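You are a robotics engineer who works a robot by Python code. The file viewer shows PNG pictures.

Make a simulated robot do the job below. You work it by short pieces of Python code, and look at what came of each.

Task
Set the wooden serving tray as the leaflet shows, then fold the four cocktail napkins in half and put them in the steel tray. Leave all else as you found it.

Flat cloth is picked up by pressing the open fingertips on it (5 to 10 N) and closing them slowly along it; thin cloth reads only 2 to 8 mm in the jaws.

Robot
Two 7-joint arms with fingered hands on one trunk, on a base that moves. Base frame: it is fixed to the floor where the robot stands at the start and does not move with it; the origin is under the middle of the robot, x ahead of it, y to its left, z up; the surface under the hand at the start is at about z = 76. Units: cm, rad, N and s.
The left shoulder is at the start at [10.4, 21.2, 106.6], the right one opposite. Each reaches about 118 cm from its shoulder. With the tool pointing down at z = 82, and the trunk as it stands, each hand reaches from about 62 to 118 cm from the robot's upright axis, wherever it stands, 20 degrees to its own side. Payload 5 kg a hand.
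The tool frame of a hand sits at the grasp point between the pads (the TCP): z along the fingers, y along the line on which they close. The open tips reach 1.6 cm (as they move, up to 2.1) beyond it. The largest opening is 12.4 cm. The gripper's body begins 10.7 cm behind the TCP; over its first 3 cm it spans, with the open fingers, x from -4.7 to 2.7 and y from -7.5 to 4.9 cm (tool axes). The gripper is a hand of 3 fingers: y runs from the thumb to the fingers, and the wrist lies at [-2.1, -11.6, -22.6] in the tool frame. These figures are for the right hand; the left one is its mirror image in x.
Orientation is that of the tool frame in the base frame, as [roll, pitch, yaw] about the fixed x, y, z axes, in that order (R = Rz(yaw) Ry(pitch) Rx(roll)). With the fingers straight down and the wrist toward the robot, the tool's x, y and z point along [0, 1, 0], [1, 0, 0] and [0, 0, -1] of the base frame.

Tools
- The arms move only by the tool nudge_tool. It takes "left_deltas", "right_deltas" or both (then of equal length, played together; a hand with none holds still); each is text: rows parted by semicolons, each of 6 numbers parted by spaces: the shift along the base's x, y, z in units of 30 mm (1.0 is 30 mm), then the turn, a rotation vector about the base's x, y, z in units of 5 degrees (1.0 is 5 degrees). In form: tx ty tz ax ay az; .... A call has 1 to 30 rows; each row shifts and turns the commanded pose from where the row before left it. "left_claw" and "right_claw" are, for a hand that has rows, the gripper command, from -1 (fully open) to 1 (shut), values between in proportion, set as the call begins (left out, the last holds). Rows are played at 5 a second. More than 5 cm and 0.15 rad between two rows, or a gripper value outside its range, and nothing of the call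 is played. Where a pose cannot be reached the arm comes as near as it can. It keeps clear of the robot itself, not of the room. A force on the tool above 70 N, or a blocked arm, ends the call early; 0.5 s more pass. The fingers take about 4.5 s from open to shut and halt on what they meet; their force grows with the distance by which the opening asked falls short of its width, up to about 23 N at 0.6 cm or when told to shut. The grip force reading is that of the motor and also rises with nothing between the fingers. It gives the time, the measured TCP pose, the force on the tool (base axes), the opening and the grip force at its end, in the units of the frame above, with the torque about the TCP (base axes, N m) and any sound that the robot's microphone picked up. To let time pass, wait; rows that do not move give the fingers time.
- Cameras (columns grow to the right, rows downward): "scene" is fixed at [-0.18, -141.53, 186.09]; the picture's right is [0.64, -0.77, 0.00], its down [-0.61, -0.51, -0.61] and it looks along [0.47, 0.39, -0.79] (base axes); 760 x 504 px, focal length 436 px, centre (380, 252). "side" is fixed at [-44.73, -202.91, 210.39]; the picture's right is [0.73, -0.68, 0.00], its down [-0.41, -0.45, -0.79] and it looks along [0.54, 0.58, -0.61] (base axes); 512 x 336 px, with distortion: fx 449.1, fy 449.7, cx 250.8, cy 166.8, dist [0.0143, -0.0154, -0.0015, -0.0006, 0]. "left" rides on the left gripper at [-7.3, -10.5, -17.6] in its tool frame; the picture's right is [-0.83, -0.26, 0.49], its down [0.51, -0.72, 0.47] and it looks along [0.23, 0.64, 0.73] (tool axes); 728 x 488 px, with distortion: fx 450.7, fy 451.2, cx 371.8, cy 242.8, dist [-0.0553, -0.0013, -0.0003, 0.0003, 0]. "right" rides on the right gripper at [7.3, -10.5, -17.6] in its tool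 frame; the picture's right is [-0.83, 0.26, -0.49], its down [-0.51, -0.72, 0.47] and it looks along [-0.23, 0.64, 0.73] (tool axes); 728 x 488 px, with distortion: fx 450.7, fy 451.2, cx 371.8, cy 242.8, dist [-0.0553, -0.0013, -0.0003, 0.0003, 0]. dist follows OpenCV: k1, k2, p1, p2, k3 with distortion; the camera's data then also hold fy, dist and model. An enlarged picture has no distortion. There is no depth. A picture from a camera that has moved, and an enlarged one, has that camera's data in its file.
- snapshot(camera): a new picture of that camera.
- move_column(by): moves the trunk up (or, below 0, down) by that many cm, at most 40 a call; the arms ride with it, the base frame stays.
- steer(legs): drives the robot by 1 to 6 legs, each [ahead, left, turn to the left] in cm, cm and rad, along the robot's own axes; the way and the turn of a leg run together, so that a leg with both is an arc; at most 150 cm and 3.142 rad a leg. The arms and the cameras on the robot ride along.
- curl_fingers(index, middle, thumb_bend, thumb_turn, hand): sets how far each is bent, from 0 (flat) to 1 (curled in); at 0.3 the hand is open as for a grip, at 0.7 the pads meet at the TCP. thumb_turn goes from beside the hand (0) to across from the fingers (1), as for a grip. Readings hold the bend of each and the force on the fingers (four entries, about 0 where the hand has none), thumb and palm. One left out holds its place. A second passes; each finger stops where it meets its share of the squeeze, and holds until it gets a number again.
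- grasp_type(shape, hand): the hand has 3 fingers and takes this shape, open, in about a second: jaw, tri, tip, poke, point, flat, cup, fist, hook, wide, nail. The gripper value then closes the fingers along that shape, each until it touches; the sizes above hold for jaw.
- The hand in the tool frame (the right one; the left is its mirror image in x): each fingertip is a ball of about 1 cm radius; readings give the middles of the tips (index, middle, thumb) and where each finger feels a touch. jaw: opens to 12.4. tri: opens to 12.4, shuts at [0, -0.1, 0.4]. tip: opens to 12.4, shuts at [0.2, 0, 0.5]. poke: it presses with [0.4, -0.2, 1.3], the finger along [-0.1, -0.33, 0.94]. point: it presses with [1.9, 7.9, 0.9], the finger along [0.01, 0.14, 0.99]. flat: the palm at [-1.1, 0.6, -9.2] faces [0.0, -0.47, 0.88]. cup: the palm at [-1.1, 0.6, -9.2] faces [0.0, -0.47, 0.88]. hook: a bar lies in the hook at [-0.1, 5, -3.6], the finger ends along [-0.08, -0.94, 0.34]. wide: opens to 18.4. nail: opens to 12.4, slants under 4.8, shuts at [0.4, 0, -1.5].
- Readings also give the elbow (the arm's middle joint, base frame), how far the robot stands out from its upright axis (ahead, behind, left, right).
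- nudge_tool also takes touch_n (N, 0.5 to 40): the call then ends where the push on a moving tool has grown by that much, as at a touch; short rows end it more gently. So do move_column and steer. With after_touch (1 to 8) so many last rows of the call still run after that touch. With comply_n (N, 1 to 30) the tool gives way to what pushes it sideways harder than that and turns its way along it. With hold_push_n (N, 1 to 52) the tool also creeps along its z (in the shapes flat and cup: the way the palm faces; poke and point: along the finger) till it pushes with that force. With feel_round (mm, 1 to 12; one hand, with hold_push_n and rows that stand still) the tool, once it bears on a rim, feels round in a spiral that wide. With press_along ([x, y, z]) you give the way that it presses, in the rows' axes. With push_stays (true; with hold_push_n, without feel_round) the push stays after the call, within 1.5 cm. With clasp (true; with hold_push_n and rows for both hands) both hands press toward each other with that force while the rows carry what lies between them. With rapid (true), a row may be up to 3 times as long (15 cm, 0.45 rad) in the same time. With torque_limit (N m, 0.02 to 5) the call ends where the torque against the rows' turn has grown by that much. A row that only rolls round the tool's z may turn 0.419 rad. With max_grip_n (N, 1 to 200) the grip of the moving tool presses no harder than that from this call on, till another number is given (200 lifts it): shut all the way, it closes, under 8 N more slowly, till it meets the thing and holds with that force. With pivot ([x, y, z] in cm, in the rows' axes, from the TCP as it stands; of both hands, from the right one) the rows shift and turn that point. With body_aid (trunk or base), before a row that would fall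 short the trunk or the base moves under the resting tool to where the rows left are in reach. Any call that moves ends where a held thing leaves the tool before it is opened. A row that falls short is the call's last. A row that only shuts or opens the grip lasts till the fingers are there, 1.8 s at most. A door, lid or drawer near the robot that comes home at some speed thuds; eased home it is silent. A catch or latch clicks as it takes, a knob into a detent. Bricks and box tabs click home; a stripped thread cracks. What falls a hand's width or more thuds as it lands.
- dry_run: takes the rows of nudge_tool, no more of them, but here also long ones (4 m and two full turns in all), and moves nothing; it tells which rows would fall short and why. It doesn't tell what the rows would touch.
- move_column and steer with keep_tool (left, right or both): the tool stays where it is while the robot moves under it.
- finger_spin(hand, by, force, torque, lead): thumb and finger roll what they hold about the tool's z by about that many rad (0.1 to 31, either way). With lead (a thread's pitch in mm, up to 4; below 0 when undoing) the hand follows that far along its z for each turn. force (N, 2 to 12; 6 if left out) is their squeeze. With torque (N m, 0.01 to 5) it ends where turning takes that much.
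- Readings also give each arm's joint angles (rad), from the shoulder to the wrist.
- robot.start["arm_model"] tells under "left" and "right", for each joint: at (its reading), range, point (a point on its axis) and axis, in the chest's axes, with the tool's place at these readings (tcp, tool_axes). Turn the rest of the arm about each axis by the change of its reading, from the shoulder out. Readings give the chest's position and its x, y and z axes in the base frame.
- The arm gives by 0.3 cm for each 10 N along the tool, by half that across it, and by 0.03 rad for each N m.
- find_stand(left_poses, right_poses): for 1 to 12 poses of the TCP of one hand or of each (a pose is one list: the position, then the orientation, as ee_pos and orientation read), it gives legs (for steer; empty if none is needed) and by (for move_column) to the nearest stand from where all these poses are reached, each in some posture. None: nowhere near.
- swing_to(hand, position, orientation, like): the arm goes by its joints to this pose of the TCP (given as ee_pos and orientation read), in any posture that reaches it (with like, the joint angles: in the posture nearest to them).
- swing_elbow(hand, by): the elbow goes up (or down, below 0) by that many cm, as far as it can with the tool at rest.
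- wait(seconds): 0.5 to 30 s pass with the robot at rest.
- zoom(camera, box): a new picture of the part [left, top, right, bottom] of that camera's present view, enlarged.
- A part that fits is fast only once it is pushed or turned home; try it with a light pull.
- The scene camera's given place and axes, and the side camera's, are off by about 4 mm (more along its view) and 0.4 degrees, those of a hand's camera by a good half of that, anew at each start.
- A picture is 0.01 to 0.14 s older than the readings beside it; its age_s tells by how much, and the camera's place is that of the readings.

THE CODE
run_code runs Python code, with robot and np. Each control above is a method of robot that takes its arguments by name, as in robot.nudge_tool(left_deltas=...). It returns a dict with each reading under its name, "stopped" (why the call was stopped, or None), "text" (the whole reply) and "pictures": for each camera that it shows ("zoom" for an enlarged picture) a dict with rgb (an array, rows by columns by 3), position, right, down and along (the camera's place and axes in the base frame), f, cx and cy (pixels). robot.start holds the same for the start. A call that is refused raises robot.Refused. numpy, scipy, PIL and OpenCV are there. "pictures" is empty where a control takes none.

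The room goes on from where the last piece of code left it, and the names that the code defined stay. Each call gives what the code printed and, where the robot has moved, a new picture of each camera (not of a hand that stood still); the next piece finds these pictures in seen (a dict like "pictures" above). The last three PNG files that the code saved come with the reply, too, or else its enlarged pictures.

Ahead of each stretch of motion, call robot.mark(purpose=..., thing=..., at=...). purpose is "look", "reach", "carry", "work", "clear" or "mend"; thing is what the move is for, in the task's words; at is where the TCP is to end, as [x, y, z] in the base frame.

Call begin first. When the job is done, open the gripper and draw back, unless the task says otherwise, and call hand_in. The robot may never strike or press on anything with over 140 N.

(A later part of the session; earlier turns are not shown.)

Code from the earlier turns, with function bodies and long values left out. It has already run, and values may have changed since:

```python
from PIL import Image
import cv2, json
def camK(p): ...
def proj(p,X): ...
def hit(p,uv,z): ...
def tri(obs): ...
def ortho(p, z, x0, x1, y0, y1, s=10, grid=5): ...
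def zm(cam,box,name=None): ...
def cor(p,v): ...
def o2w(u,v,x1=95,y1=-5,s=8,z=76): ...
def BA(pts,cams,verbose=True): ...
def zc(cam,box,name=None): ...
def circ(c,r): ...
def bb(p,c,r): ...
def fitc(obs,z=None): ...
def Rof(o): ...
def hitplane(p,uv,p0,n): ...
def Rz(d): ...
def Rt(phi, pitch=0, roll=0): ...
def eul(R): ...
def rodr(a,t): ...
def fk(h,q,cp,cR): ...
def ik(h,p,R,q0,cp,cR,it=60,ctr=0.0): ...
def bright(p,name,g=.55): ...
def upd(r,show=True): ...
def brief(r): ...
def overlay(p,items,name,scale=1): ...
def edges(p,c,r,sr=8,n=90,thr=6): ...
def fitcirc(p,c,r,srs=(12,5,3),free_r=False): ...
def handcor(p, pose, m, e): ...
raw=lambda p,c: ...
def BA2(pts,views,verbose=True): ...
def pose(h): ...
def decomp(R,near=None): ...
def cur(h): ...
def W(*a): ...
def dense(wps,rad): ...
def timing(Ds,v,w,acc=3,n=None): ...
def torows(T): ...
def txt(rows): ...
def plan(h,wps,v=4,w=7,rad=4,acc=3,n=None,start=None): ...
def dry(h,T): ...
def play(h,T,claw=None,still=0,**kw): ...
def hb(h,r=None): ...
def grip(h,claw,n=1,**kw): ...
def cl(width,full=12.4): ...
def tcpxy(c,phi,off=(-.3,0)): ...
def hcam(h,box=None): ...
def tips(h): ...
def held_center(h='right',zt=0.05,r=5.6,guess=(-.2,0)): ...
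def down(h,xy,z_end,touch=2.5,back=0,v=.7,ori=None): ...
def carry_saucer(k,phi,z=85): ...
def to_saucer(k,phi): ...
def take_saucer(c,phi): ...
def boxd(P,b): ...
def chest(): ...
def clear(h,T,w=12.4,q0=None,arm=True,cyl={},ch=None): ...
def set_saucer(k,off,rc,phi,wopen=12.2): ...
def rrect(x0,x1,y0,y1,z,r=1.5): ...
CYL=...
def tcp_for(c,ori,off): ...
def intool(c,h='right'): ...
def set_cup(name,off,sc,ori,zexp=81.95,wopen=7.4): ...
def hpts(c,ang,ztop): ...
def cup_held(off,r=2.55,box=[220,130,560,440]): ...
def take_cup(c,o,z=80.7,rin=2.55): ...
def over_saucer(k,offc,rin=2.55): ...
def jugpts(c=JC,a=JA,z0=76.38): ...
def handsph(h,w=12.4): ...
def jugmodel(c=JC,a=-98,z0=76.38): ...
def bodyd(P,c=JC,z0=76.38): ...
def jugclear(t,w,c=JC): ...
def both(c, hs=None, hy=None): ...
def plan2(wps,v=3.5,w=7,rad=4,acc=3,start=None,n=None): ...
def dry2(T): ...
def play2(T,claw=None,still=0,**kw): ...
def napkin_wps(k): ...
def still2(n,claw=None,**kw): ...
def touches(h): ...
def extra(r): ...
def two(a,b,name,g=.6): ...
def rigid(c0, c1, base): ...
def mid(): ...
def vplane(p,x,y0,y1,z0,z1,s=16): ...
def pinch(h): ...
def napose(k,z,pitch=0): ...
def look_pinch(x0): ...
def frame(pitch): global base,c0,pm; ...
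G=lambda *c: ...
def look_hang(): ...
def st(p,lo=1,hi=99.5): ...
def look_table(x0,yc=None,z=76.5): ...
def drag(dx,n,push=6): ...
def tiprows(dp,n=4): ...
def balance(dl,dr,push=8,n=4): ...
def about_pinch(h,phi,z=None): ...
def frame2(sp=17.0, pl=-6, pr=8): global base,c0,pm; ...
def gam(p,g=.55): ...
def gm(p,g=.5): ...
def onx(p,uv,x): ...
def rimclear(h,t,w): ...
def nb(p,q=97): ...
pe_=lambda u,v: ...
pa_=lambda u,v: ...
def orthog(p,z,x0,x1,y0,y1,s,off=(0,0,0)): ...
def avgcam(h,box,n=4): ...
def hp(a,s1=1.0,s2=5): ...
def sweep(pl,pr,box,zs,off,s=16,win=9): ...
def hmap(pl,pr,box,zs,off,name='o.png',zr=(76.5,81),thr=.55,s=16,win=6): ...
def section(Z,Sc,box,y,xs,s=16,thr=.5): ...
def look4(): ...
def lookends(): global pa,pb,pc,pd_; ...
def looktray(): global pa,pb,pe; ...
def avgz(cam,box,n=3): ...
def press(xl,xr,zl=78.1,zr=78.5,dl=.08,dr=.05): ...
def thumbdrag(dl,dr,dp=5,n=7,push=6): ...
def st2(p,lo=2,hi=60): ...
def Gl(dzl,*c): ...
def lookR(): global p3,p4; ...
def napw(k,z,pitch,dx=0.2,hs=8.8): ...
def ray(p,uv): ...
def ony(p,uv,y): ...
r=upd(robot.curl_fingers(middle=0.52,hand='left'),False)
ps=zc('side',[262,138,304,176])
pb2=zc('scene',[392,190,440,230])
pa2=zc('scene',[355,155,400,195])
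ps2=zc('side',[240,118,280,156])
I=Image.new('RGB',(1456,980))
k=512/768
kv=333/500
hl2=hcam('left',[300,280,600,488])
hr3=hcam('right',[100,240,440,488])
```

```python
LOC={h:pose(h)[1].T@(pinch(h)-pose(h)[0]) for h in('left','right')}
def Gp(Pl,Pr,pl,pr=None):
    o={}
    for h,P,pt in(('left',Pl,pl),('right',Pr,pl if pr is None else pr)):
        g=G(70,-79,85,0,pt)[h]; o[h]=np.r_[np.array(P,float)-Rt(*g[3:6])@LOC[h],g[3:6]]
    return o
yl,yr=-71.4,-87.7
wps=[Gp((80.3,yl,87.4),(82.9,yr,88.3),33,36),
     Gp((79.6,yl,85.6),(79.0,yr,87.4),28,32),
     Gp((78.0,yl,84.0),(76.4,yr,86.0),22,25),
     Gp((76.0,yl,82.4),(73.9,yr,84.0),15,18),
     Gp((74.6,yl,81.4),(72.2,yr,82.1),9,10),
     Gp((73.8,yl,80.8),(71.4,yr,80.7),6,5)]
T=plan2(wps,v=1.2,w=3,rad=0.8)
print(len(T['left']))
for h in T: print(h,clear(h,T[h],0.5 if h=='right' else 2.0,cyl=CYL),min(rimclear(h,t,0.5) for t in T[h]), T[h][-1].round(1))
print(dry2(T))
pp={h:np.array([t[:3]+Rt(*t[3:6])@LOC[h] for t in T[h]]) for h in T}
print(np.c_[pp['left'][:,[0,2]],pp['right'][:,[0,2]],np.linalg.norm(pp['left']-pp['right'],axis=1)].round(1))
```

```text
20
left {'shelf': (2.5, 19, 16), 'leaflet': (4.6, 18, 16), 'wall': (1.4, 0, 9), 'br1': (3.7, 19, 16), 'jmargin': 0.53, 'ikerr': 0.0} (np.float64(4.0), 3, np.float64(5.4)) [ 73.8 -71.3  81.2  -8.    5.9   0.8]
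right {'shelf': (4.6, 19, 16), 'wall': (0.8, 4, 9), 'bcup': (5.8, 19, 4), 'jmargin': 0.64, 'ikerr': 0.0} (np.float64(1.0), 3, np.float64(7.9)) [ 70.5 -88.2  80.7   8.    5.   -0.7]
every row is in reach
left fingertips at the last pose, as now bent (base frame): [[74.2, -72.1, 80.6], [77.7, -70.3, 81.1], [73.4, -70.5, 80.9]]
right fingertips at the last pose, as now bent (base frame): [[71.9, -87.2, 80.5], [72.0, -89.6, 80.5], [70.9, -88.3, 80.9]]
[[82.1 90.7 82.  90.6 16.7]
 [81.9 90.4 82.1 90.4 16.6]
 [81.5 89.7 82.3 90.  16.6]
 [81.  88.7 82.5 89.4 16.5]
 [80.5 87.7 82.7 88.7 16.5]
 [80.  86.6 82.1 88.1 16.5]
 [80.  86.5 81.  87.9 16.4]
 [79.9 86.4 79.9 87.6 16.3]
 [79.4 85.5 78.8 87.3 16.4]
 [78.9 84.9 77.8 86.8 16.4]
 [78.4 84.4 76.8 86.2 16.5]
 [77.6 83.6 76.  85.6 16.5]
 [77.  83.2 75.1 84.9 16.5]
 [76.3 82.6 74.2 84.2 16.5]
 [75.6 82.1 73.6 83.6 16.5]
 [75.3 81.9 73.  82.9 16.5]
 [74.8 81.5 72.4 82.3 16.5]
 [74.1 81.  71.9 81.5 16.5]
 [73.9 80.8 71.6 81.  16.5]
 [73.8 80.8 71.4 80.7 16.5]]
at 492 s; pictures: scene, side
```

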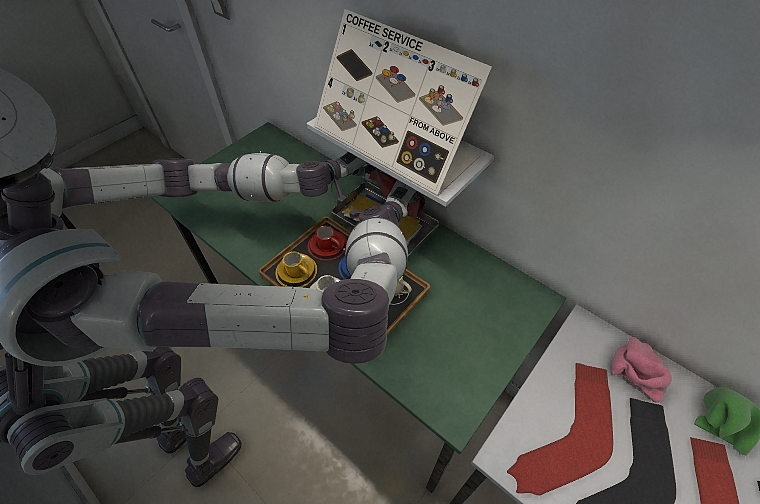

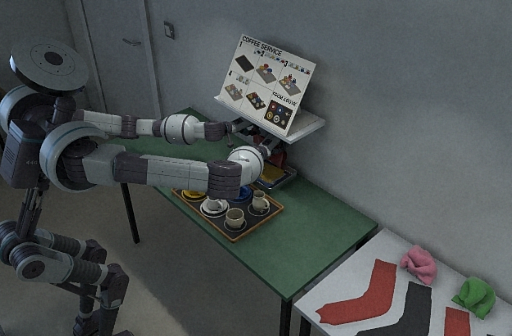

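```python
wps[0]=Gp((80.3,yl,87.4),(82.65,yr,88.25),33,37)
T=plan2(wps,v=1.1,w=3,rad=0.8)
print(clear('right',T['right'],0.5,cyl=CYL))
robot.mark(purpose='carry',thing='red cocktail napkin (lay it in the steel tray)',at=[72.4,-79.6,80.9])
r=play2(T,still=2)
print(r['stopped'],pinch('left'),pinch('right'))
looktray()
```

```text
{'shelf': (4.6, 19, 16), 'wall': (1.1, 4, 9), 'bcup': (5.8, 19, 4), 'jmargin': 0.64, 'ikerr': 0.0}
t=496.8 left [73.79, -71.3, 81.2, -7.93, 5.59, 0.92] F [-0.5, -1.8, -0.2] w 0.36 gf 0.0 ff [0.1, 0.0, 0.0, 0.0, 0.0, 0.0] stop: None
t=496.8 right [70.54, -88.3, 80.64, 8.08, 4.73, -0.57] F [0.9, 2.1, 0.5] w 0.8 gf 22.8 ff [0.1, 0.0, 0.0, 0.1, 0.1, 0.1] stop: None
None [ 73.83627268 -71.3555559   80.8075113 ] [ 71.38509509 -87.70690006  80.55590631]
at 497 s; pictures: scene, right, left, side, c.png, a.png
```

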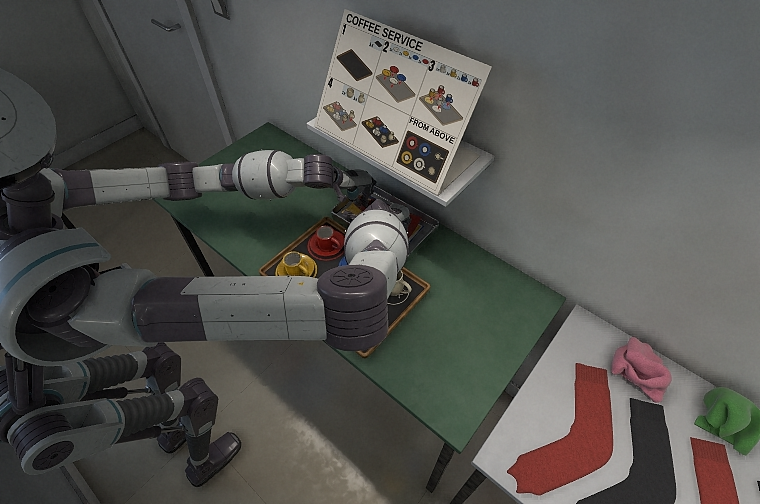

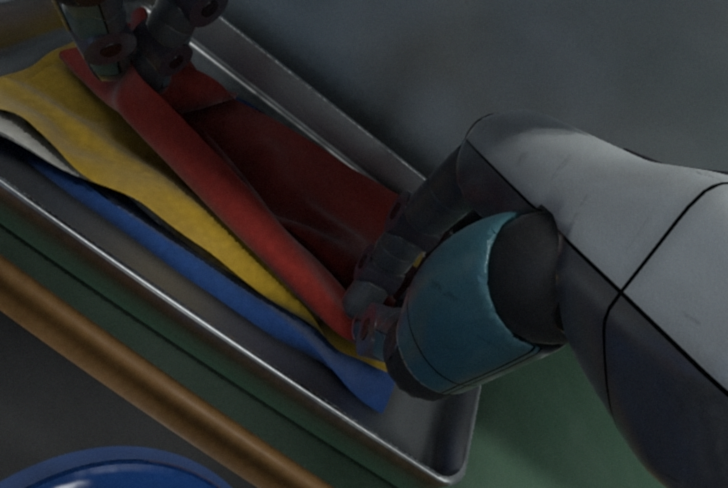

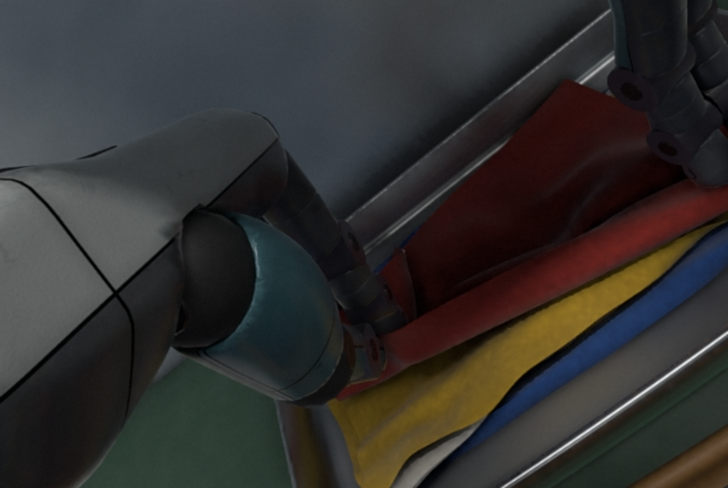

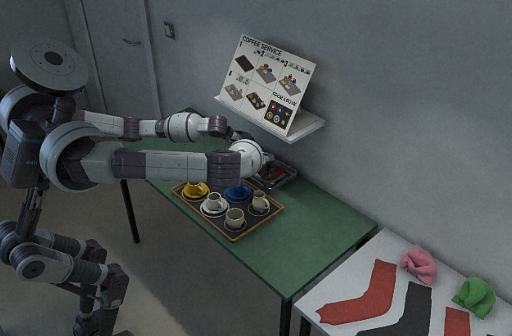

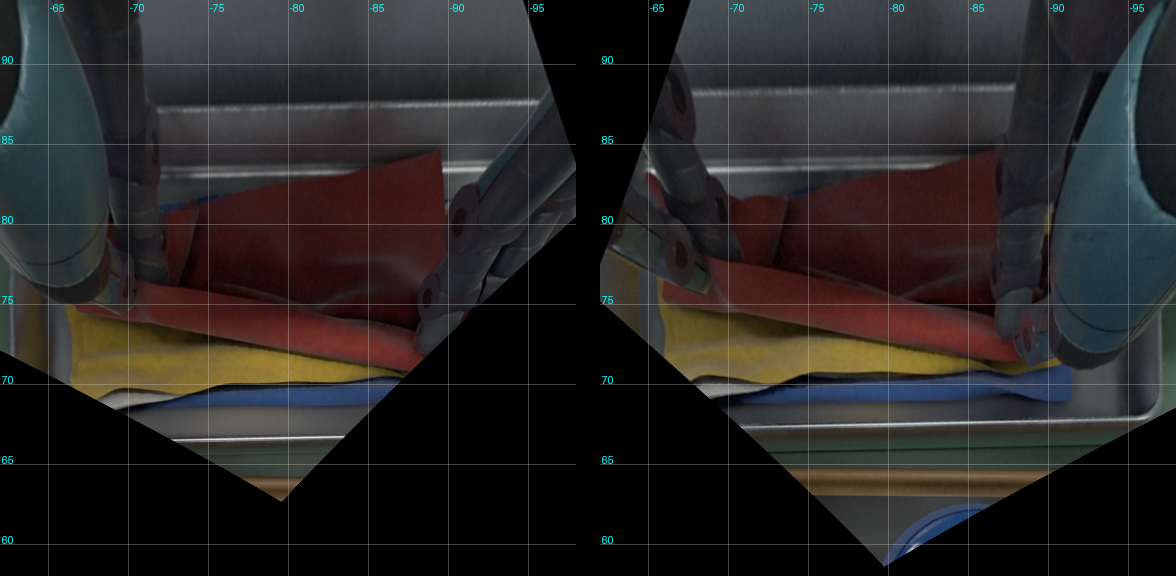

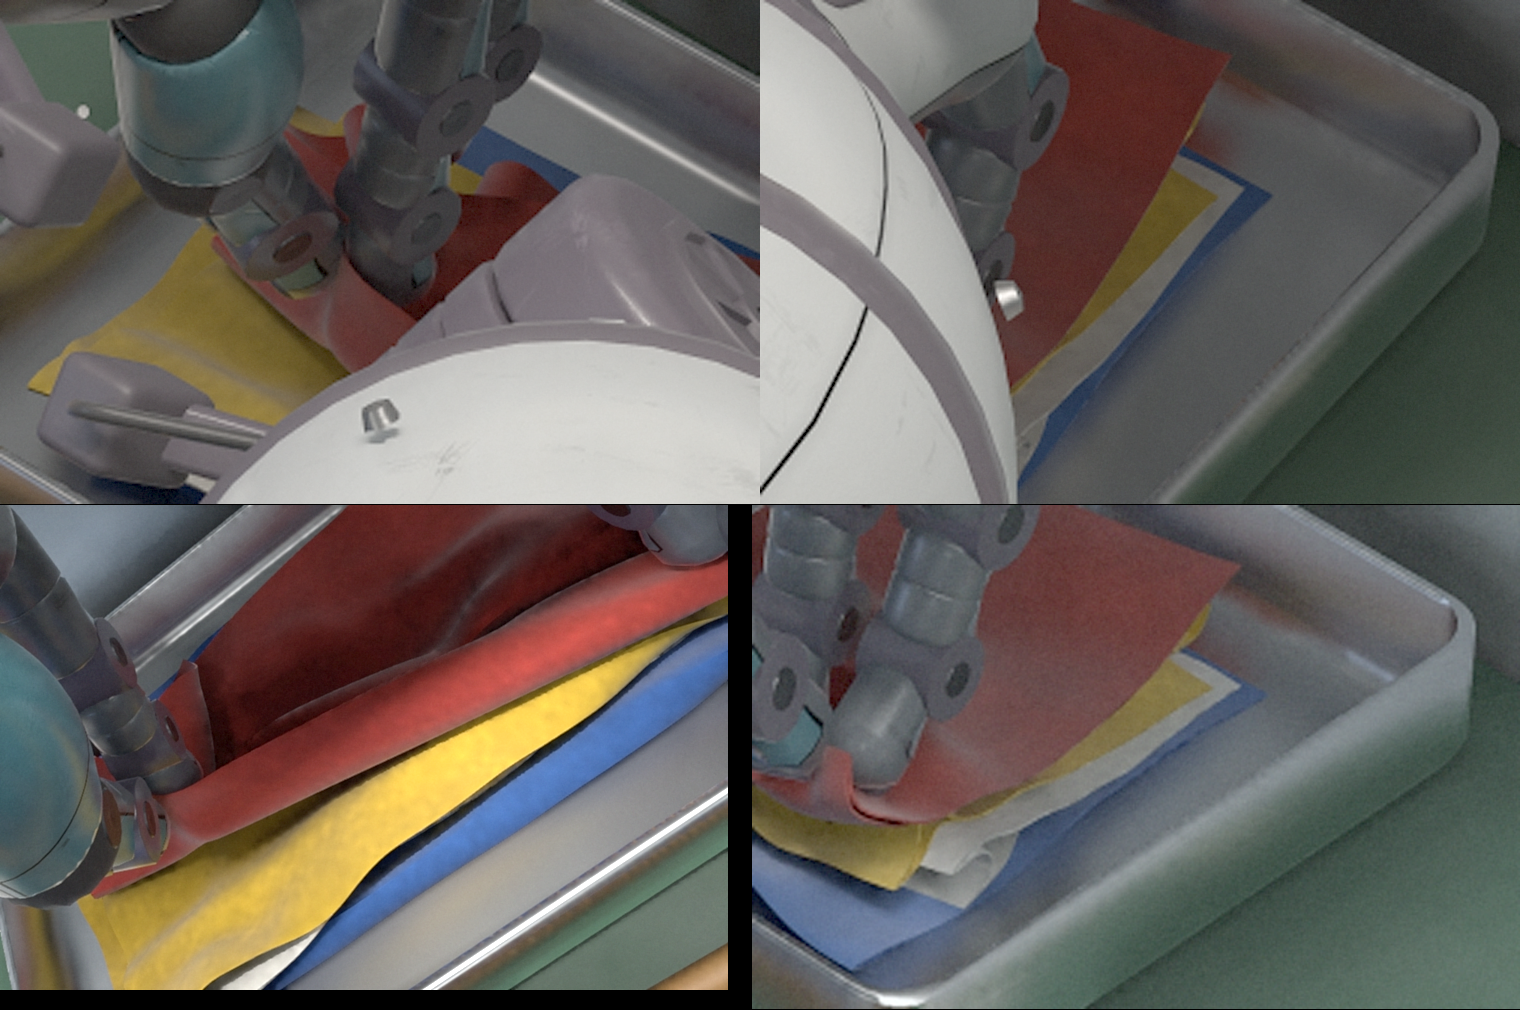

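```python
pa=avgz('scene',[348,188,380,210]); ps2=avgz('side',[238,146,268,168])
I=Image.new('RGB',(1520,1010)); I.paste(gm(pa,.6),(0,0)); I.paste(gm(ps2,.6).resize((760,500),Image.BICUBIC),(760,0))
h1=hcam('right',[40,0,280,160]); h2=hcam('left',[300,210,500,400])
I.paste(nb(h1),(0,505)); I.paste(nb(h2),(760,505)); I.save('b.png')
```

```text
at 497 s; pictures: b.png
```

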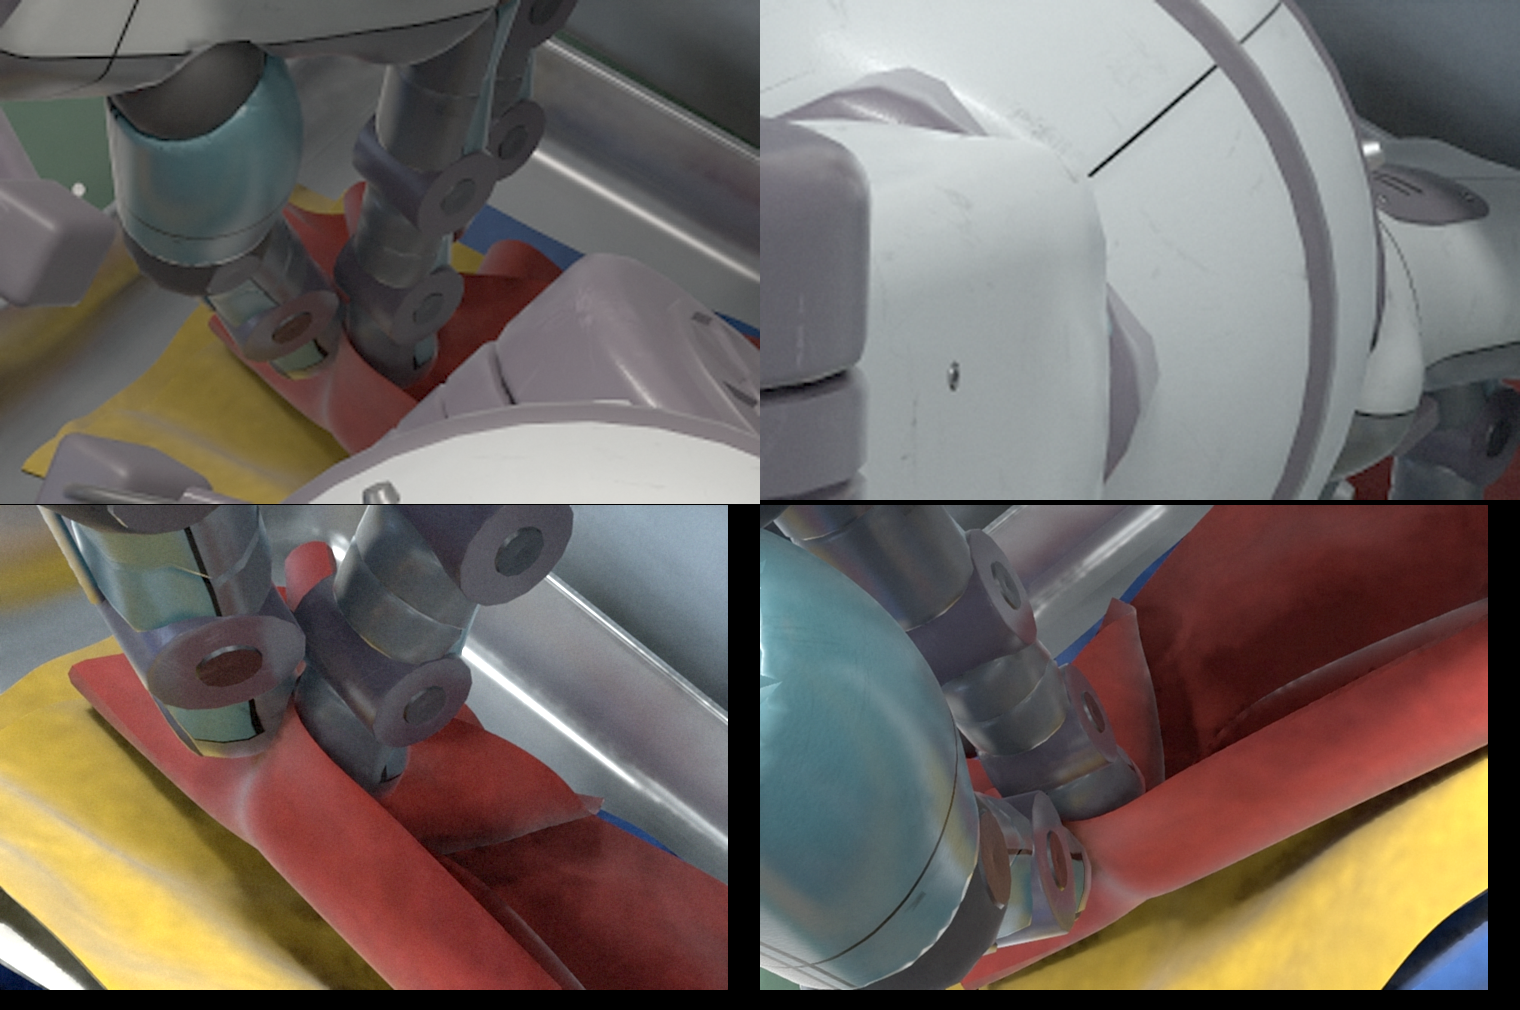

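```python
def enh(p,ch=0,lo=2,hi=98,mask=None):
    x=np.asarray(p['rgb']).astype(float); m=(x[...,0]>1.6*x[...,1])&(x[...,0]>1.6*x[...,2])
    g=cv2.GaussianBlur(x[...,0],(0,0),1.5); a,b=np.percentile(g[m],[lo,hi]); y=np.clip((g-a)/(b-a),0,1)
    out=np.where(m[...,None],np.repeat(y[...,None],3,-1)*255,255*(x/255)**.5)
    q=dict(p); q['rgb']=out.astype(np.uint8); return q
def avgh(h,box,n=4):
    ps=[hcam(h,box) for _ in range(n)]; p=dict(ps[0]); p['rgb']=np.mean([np.asarray(q['rgb']).astype(float) for q in ps],0); return p
h2=avgh('left',[380,60,728,340]); h1=avgh('right',[130,60,430,330]); pe=avgz('side',[266,164,292,186]); pb=avgz('scene',[396,208,428,238])
I=Image.new('RGB',(1520,1010)); I.paste(Image.fromarray(enh(h2,hi=85)['rgb']),(0,0)); I.paste(Image.fromarray(enh(h1,hi=75)['rgb']),(760,0)); I.paste(Image.fromarray(enh(pe)['rgb']).resize((760,500),Image.BICUBIC),(0,505)); I.paste(Image.fromarray(enh(pb)['rgb']),(760,505)); I.save('b.png')
```

```text
at 497 s; pictures: b.png
```

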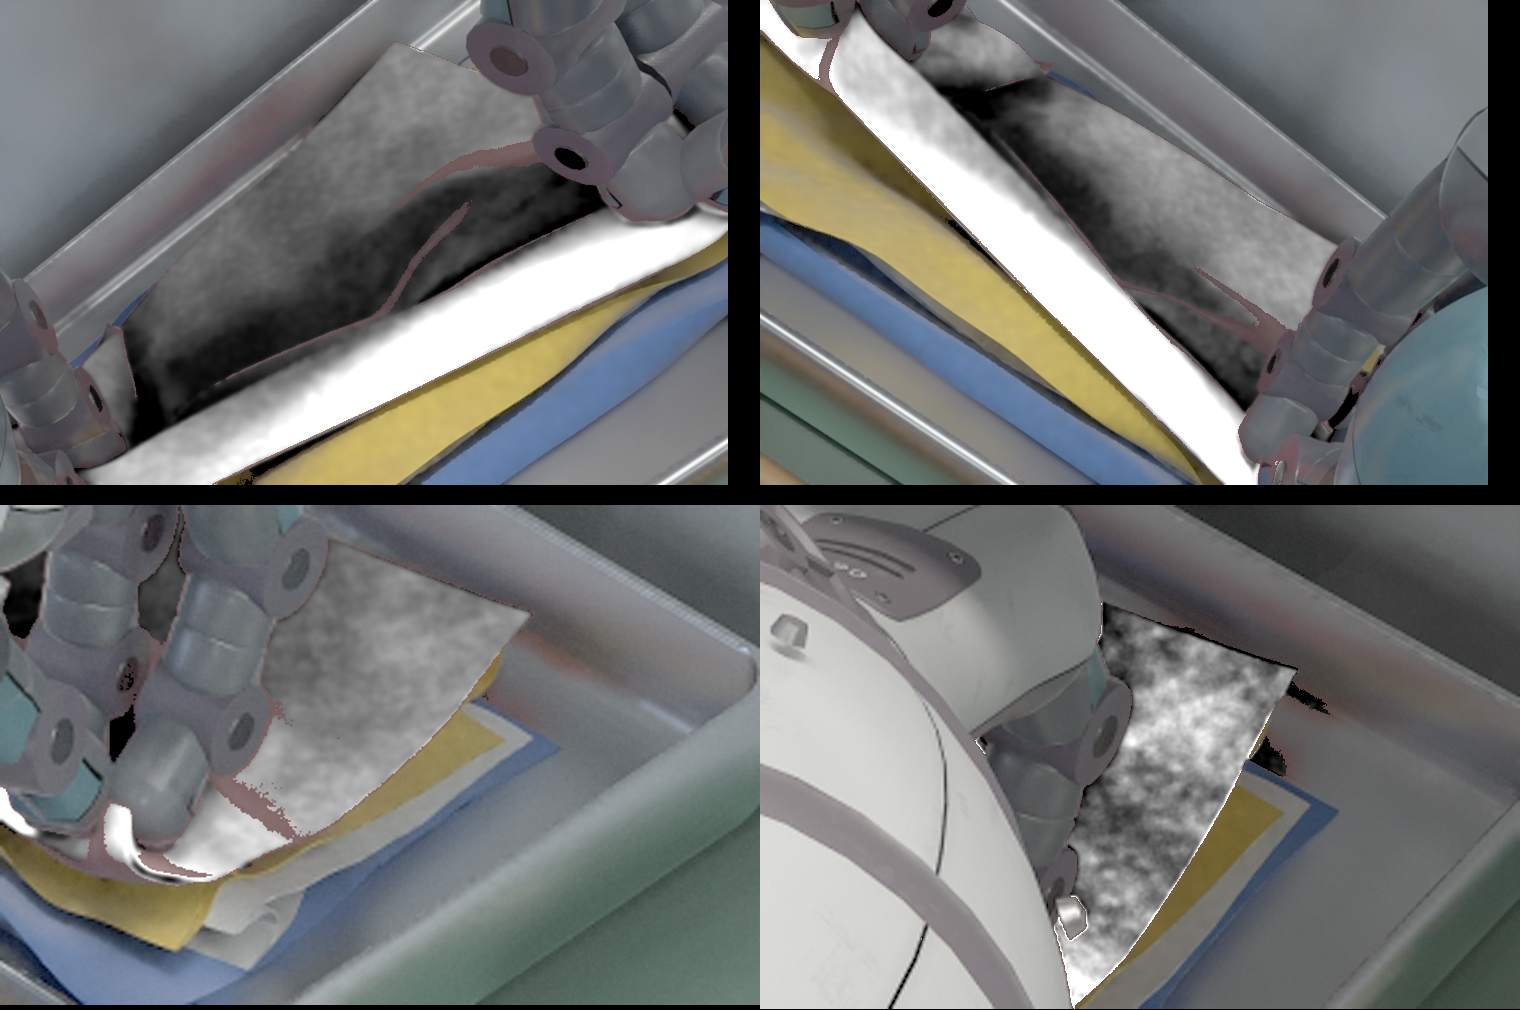

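```python
for xr,zr,pt in[(70.0,81.0,5),(69.6,81.3,5),(69.3,81.5,6),(69.0,81.8,7)]:
    g=Gp((71.0,-71.3,81.0),(xr,-87.7,zr),6,pt)
    print(xr,[(h,rimclear(h,g[h],0.5),rimclear(h,g[h],3.0),clear(h,[g[h]],3.0,cyl=CYL)) for h in g])
Ps,rs=handsph('right',3.0); print(np.c_[Ps,rs].round(1))
```

```text
70.0 [('left', (np.float64(2.0), 3, np.float64(7.6)), (np.float64(1.8), 3, np.float64(7.7)), {'shelf': (4.1, 0, 16), 'rcup': (5.8, 0, 4), 'jmargin': 0.54, 'ikerr': 0.0}), ('right', (np.float64(0.8), 2, np.float64(9.3)), (np.float64(-0.4), 2, np.float64(9.2)), {'shelf': (5.4, 0, 16), 'bcup': (4.6, 0, 4), 'bh': (5.7, 0, 4), 'jmargin': 0.51, 'ikerr': 0.0})]
69.6 [('left', (np.float64(2.0), 3, np.float64(7.6)), (np.float64(1.8), 3, np.float64(7.7)), {'shelf': (4.1, 0, 16), 'rcup': (5.8, 0, 4), 'jmargin': 0.54, 'ikerr': 0.0}), ('right', (np.float64(0.5), 2, np.float64(9.8)), (np.float64(-0.3), 2, np.float64(9.7)), {'shelf': (5.6, 0, 16), 'bcup': (4.4, 0, 4), 'bh': (5.5, 0, 4), 'jmargin': 0.51, 'ikerr': 0.0})]
69.3 [('left', (np.float64(2.0), 3, np.float64(7.6)), (np.float64(1.8), 3, np.float64(7.7)), {'shelf': (4.1, 0, 16), 'rcup': (5.8, 0, 4), 'jmargin': 0.54, 'ikerr': 0.0}), ('right', (np.float64(0.4), 2, np.float64(10.2)), (np.float64(-0.1), 2, np.float64(10.2)), {'bcup': (4.2, 0, 4), 'bh': (5.3, 0, 4), 'jmargin': 0.52, 'ikerr': 0.0})]
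69.0 [('left', (np.float64(2.0), 3, np.float64(7.6)), (np.float64(1.8), 3, np.float64(7.7)), {'shelf': (4.1, 0, 16), 'rcup': (5.8, 0, 4), 'jmargin': 0.54, 'ikerr': 0.0}), ('right', (np.float64(0.4), 2, np.float64(10.7)), (np.float64(0.1), 2, np.float64(10.7)), {'bcup': (4.0, 0, 4), 'bh': (5.1, 0, 4), 'jmargin': 0.52, 'ikerr': 0.0})]
[[  0.8   2.5   0.6   1. ]
 [ -1.6   2.5   0.5   1. ]
 [  0.   -2.6   0.4   1. ]
 [  0.   -3.8  -1.9   1.5]
 [  0.   -4.9  -5.7   1.9]
 [  0.   -5.3 -10.5   2.4]
 [  0.8   4.1  -0.7   1.2]
 [ -1.6   4.2  -0.9   1.2]
 [  0.8   5.   -3.3   1.2]
 [ -1.7   6.3  -3.4   1.2]
 [  0.8   2.   -8.3   2. ]
 [ -2.    3.6  -9.8   2. ]
 [ -1.   -1.  -12.5   3.3]
 [ -1.5  -4.5 -14.5   3.6]
 [ -2.1  -7.  -17.    4.2]
 [  7.3 -11.  -18.3   2.2]
 [ -4.6 -11.6 -22.6   6. ]
 [  0.4 -11.6 -22.6   6. ]]
at 497 s; pictures: none, as the robot has not moved
```

```python
wps=[Gp((72.5,-71.3,80.9),(70.6,-87.7,81.3),6,5),Gp((71.1,-71.3,81.0),(69.6,-87.7,81.7),6,6)]
T=plan2(wps,v=1.0,w=3,rad=0.8)
print(len(T['left']),[min(rimclear(h,t,0.8) for t in T[h]) for h in T])
robot.mark(purpose='work',thing='red cocktail napkin (draw the fold taut)',at=[70.0,-79.6,81.5])
r=play2(T,still=2)
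print(r['stopped'],pinch('left'),pinch('right'))
looktray()
```

```text
7 [(np.float64(2.0), 3, np.float64(7.6)), (np.float64(0.6), 2, np.float64(10.0))]
t=498.7 left [71.07, -71.19, 81.43, -8.29, 6.11, 0.52] F [-0.2, -0.4, 0.2] w 0.36 gf 0.1 ff [0.0, 0.0, 0.0, 0.0, 0.1, 0.1] stop: None
t=498.7 right [68.58, -88.25, 81.66, 7.73, 5.53, -0.98] F [0.7, 1.4, -0.6] w 0.8 gf 23.0 ff [0.0, 0.1, 0.0, 0.0, 0.0, 0.1] stop: None
None [ 71.10905554 -71.15156784  81.02661106] [ 69.43661877 -87.70188472  81.62647511]
at 499 s; pictures: scene, right, left, side, c.png, a.png
```

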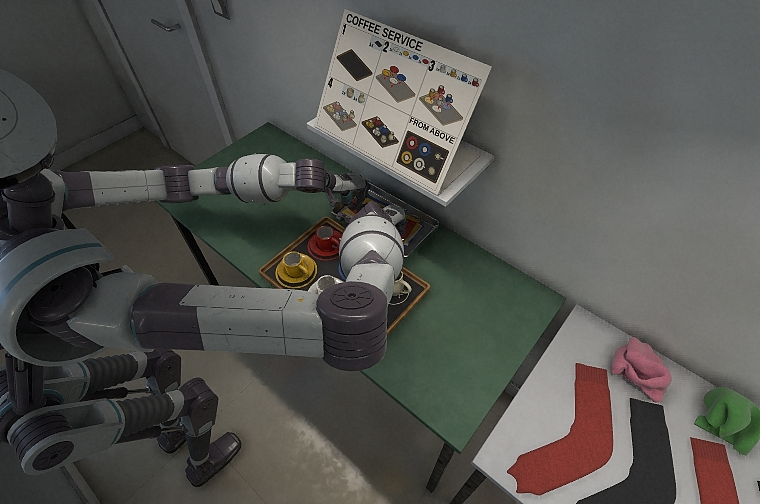

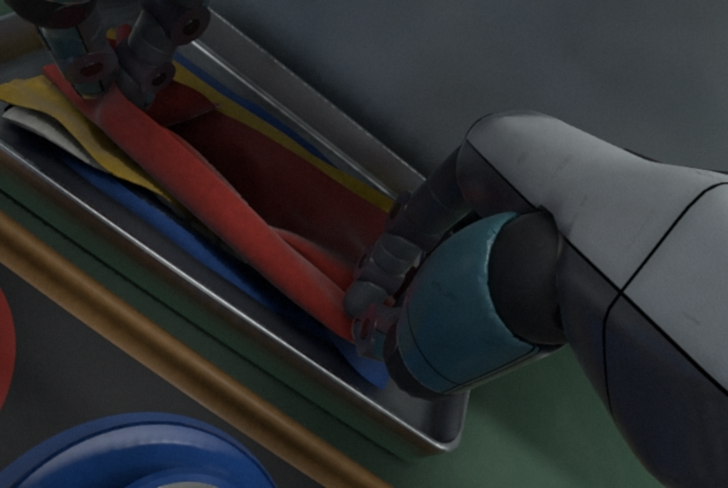

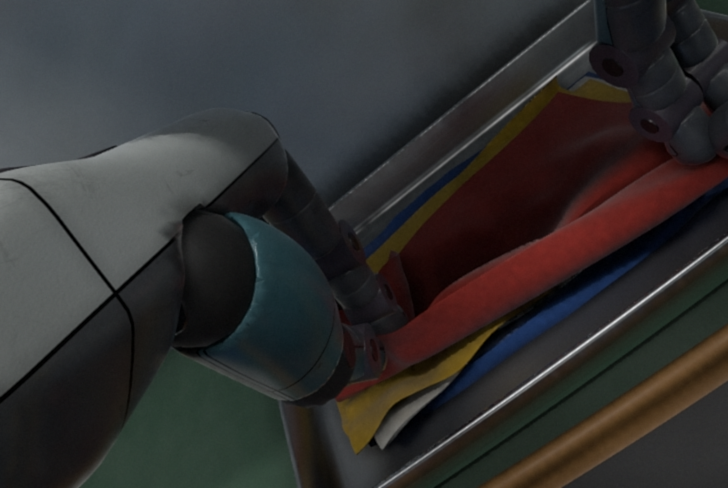

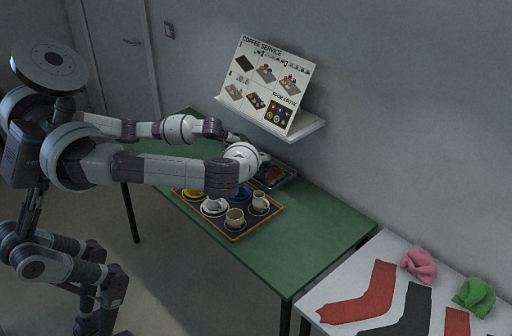

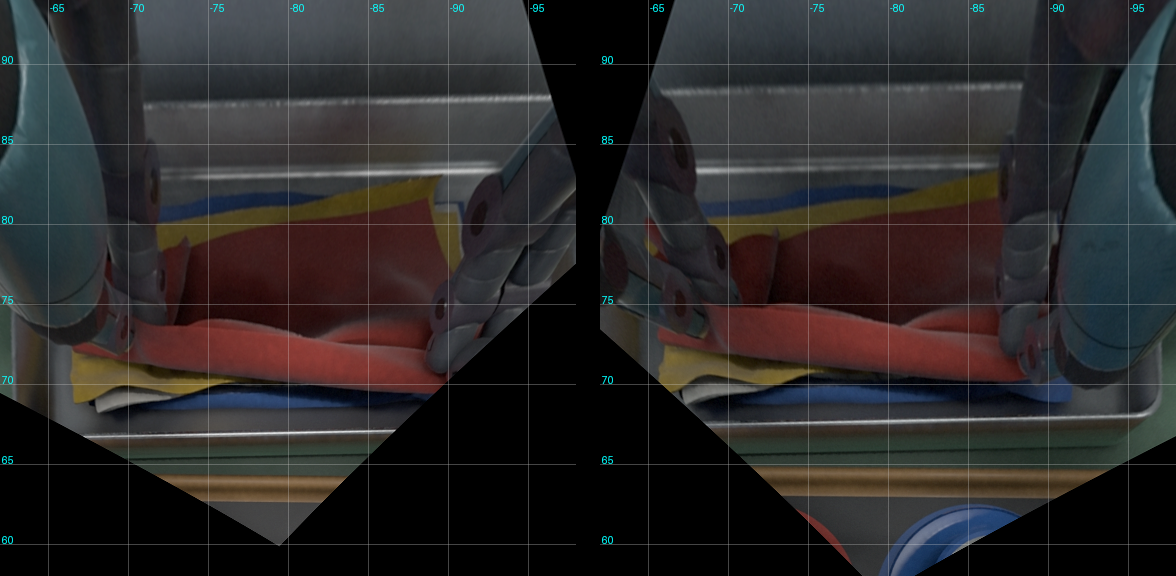

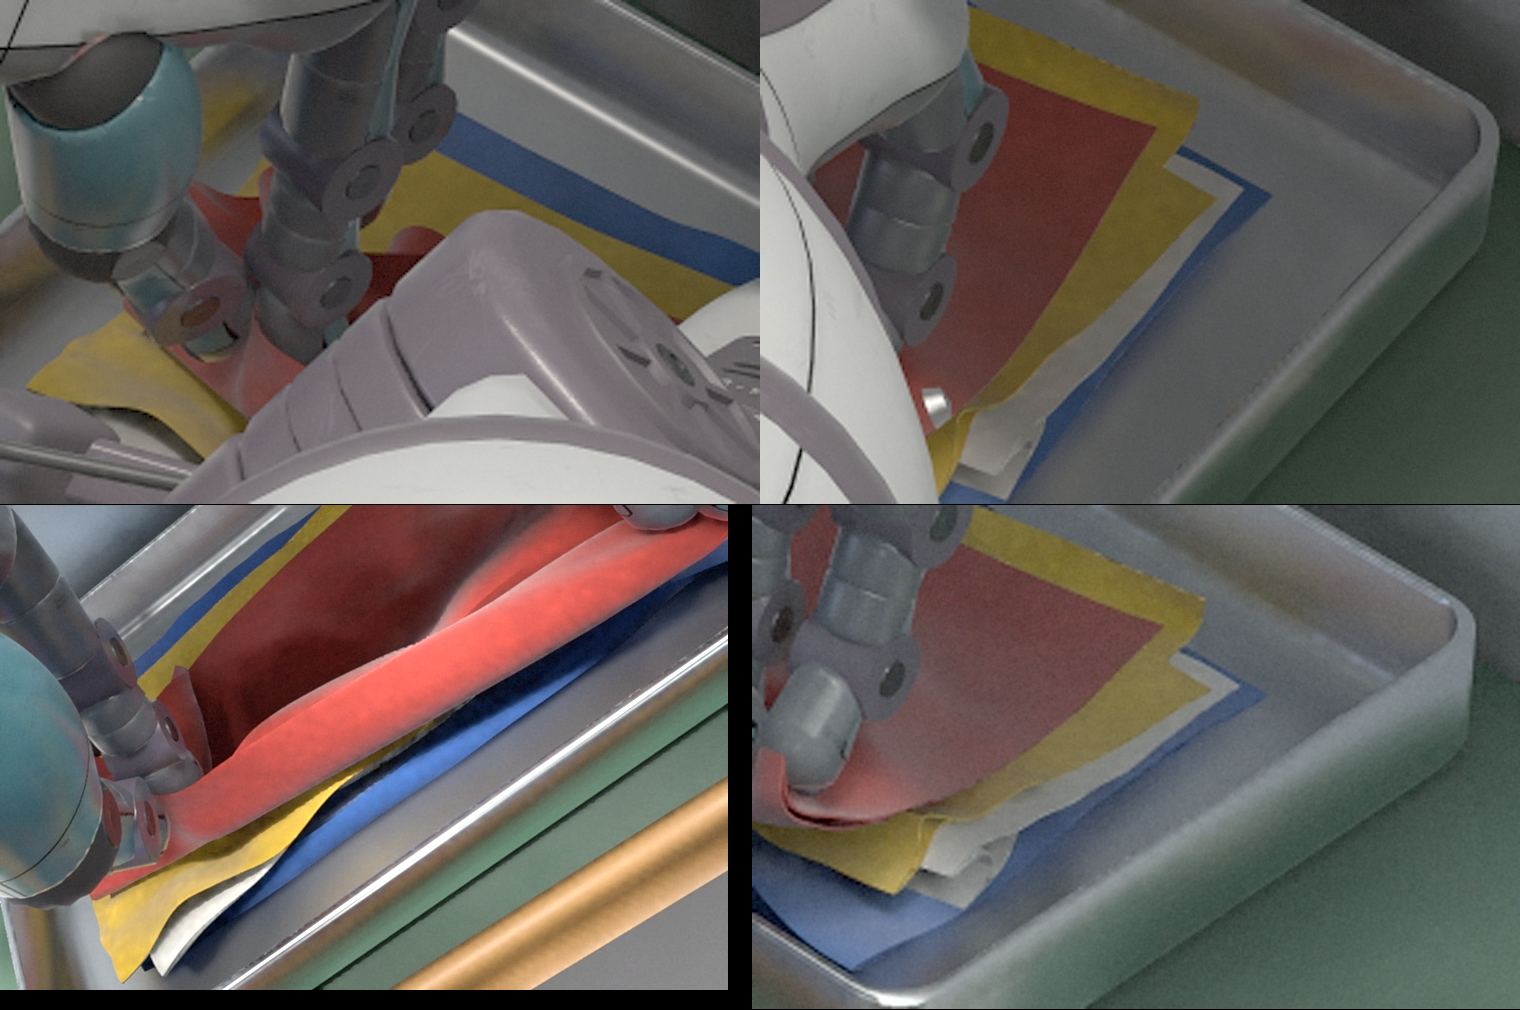

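```python
g=Gp((71.5,-71.2,81.0),(70.5,-87.7,82.0),6,7)
print([rimclear(h,g[h],3.2) for h in g])
T=plan2([g],v=0.8,w=3,rad=0.5); print(len(T['left']))
robot.mark(purpose='clear',thing='red cocktail napkin',at=[70.6,-79.6,81.7])
r=play2(T,claw=cl(3.2),still=4)
print(tips('left').round(1),tips('right').round(1))
looktray()
```

```text
[(np.float64(2.0), 3, np.float64(7.3)), (np.float64(0.5), 2, np.float64(9.6))]
5
t=500.8 left [71.49, -71.07, 81.34, -7.91, 5.99, 1.27] F [-0.2, 0.4, 0.2] w 3.08 gf 0.0 ff [0.2, 0.1, 0.0, 0.0, 0.1, 0.0] stop: None
t=500.8 right [69.64, -88.25, 81.92, 8.23, 7.19, -1.1] F [0.7, 0.2, -0.4] w 3.08 gf 0.2 ff [0.0, 0.0, 0.0, 0.0, 0.0, 0.1] stop: None
[[ 74.  -72.1  81. ]
 [ 74.2 -69.9  81.1]
 [ 68.8 -70.7  80.6]] [[ 72.  -87.1  81.8]
 [ 72.6 -89.3  81.8]
 [ 67.  -88.6  81.3]]
at 501 s; pictures: scene, right, left, side, c.png, a.png
```

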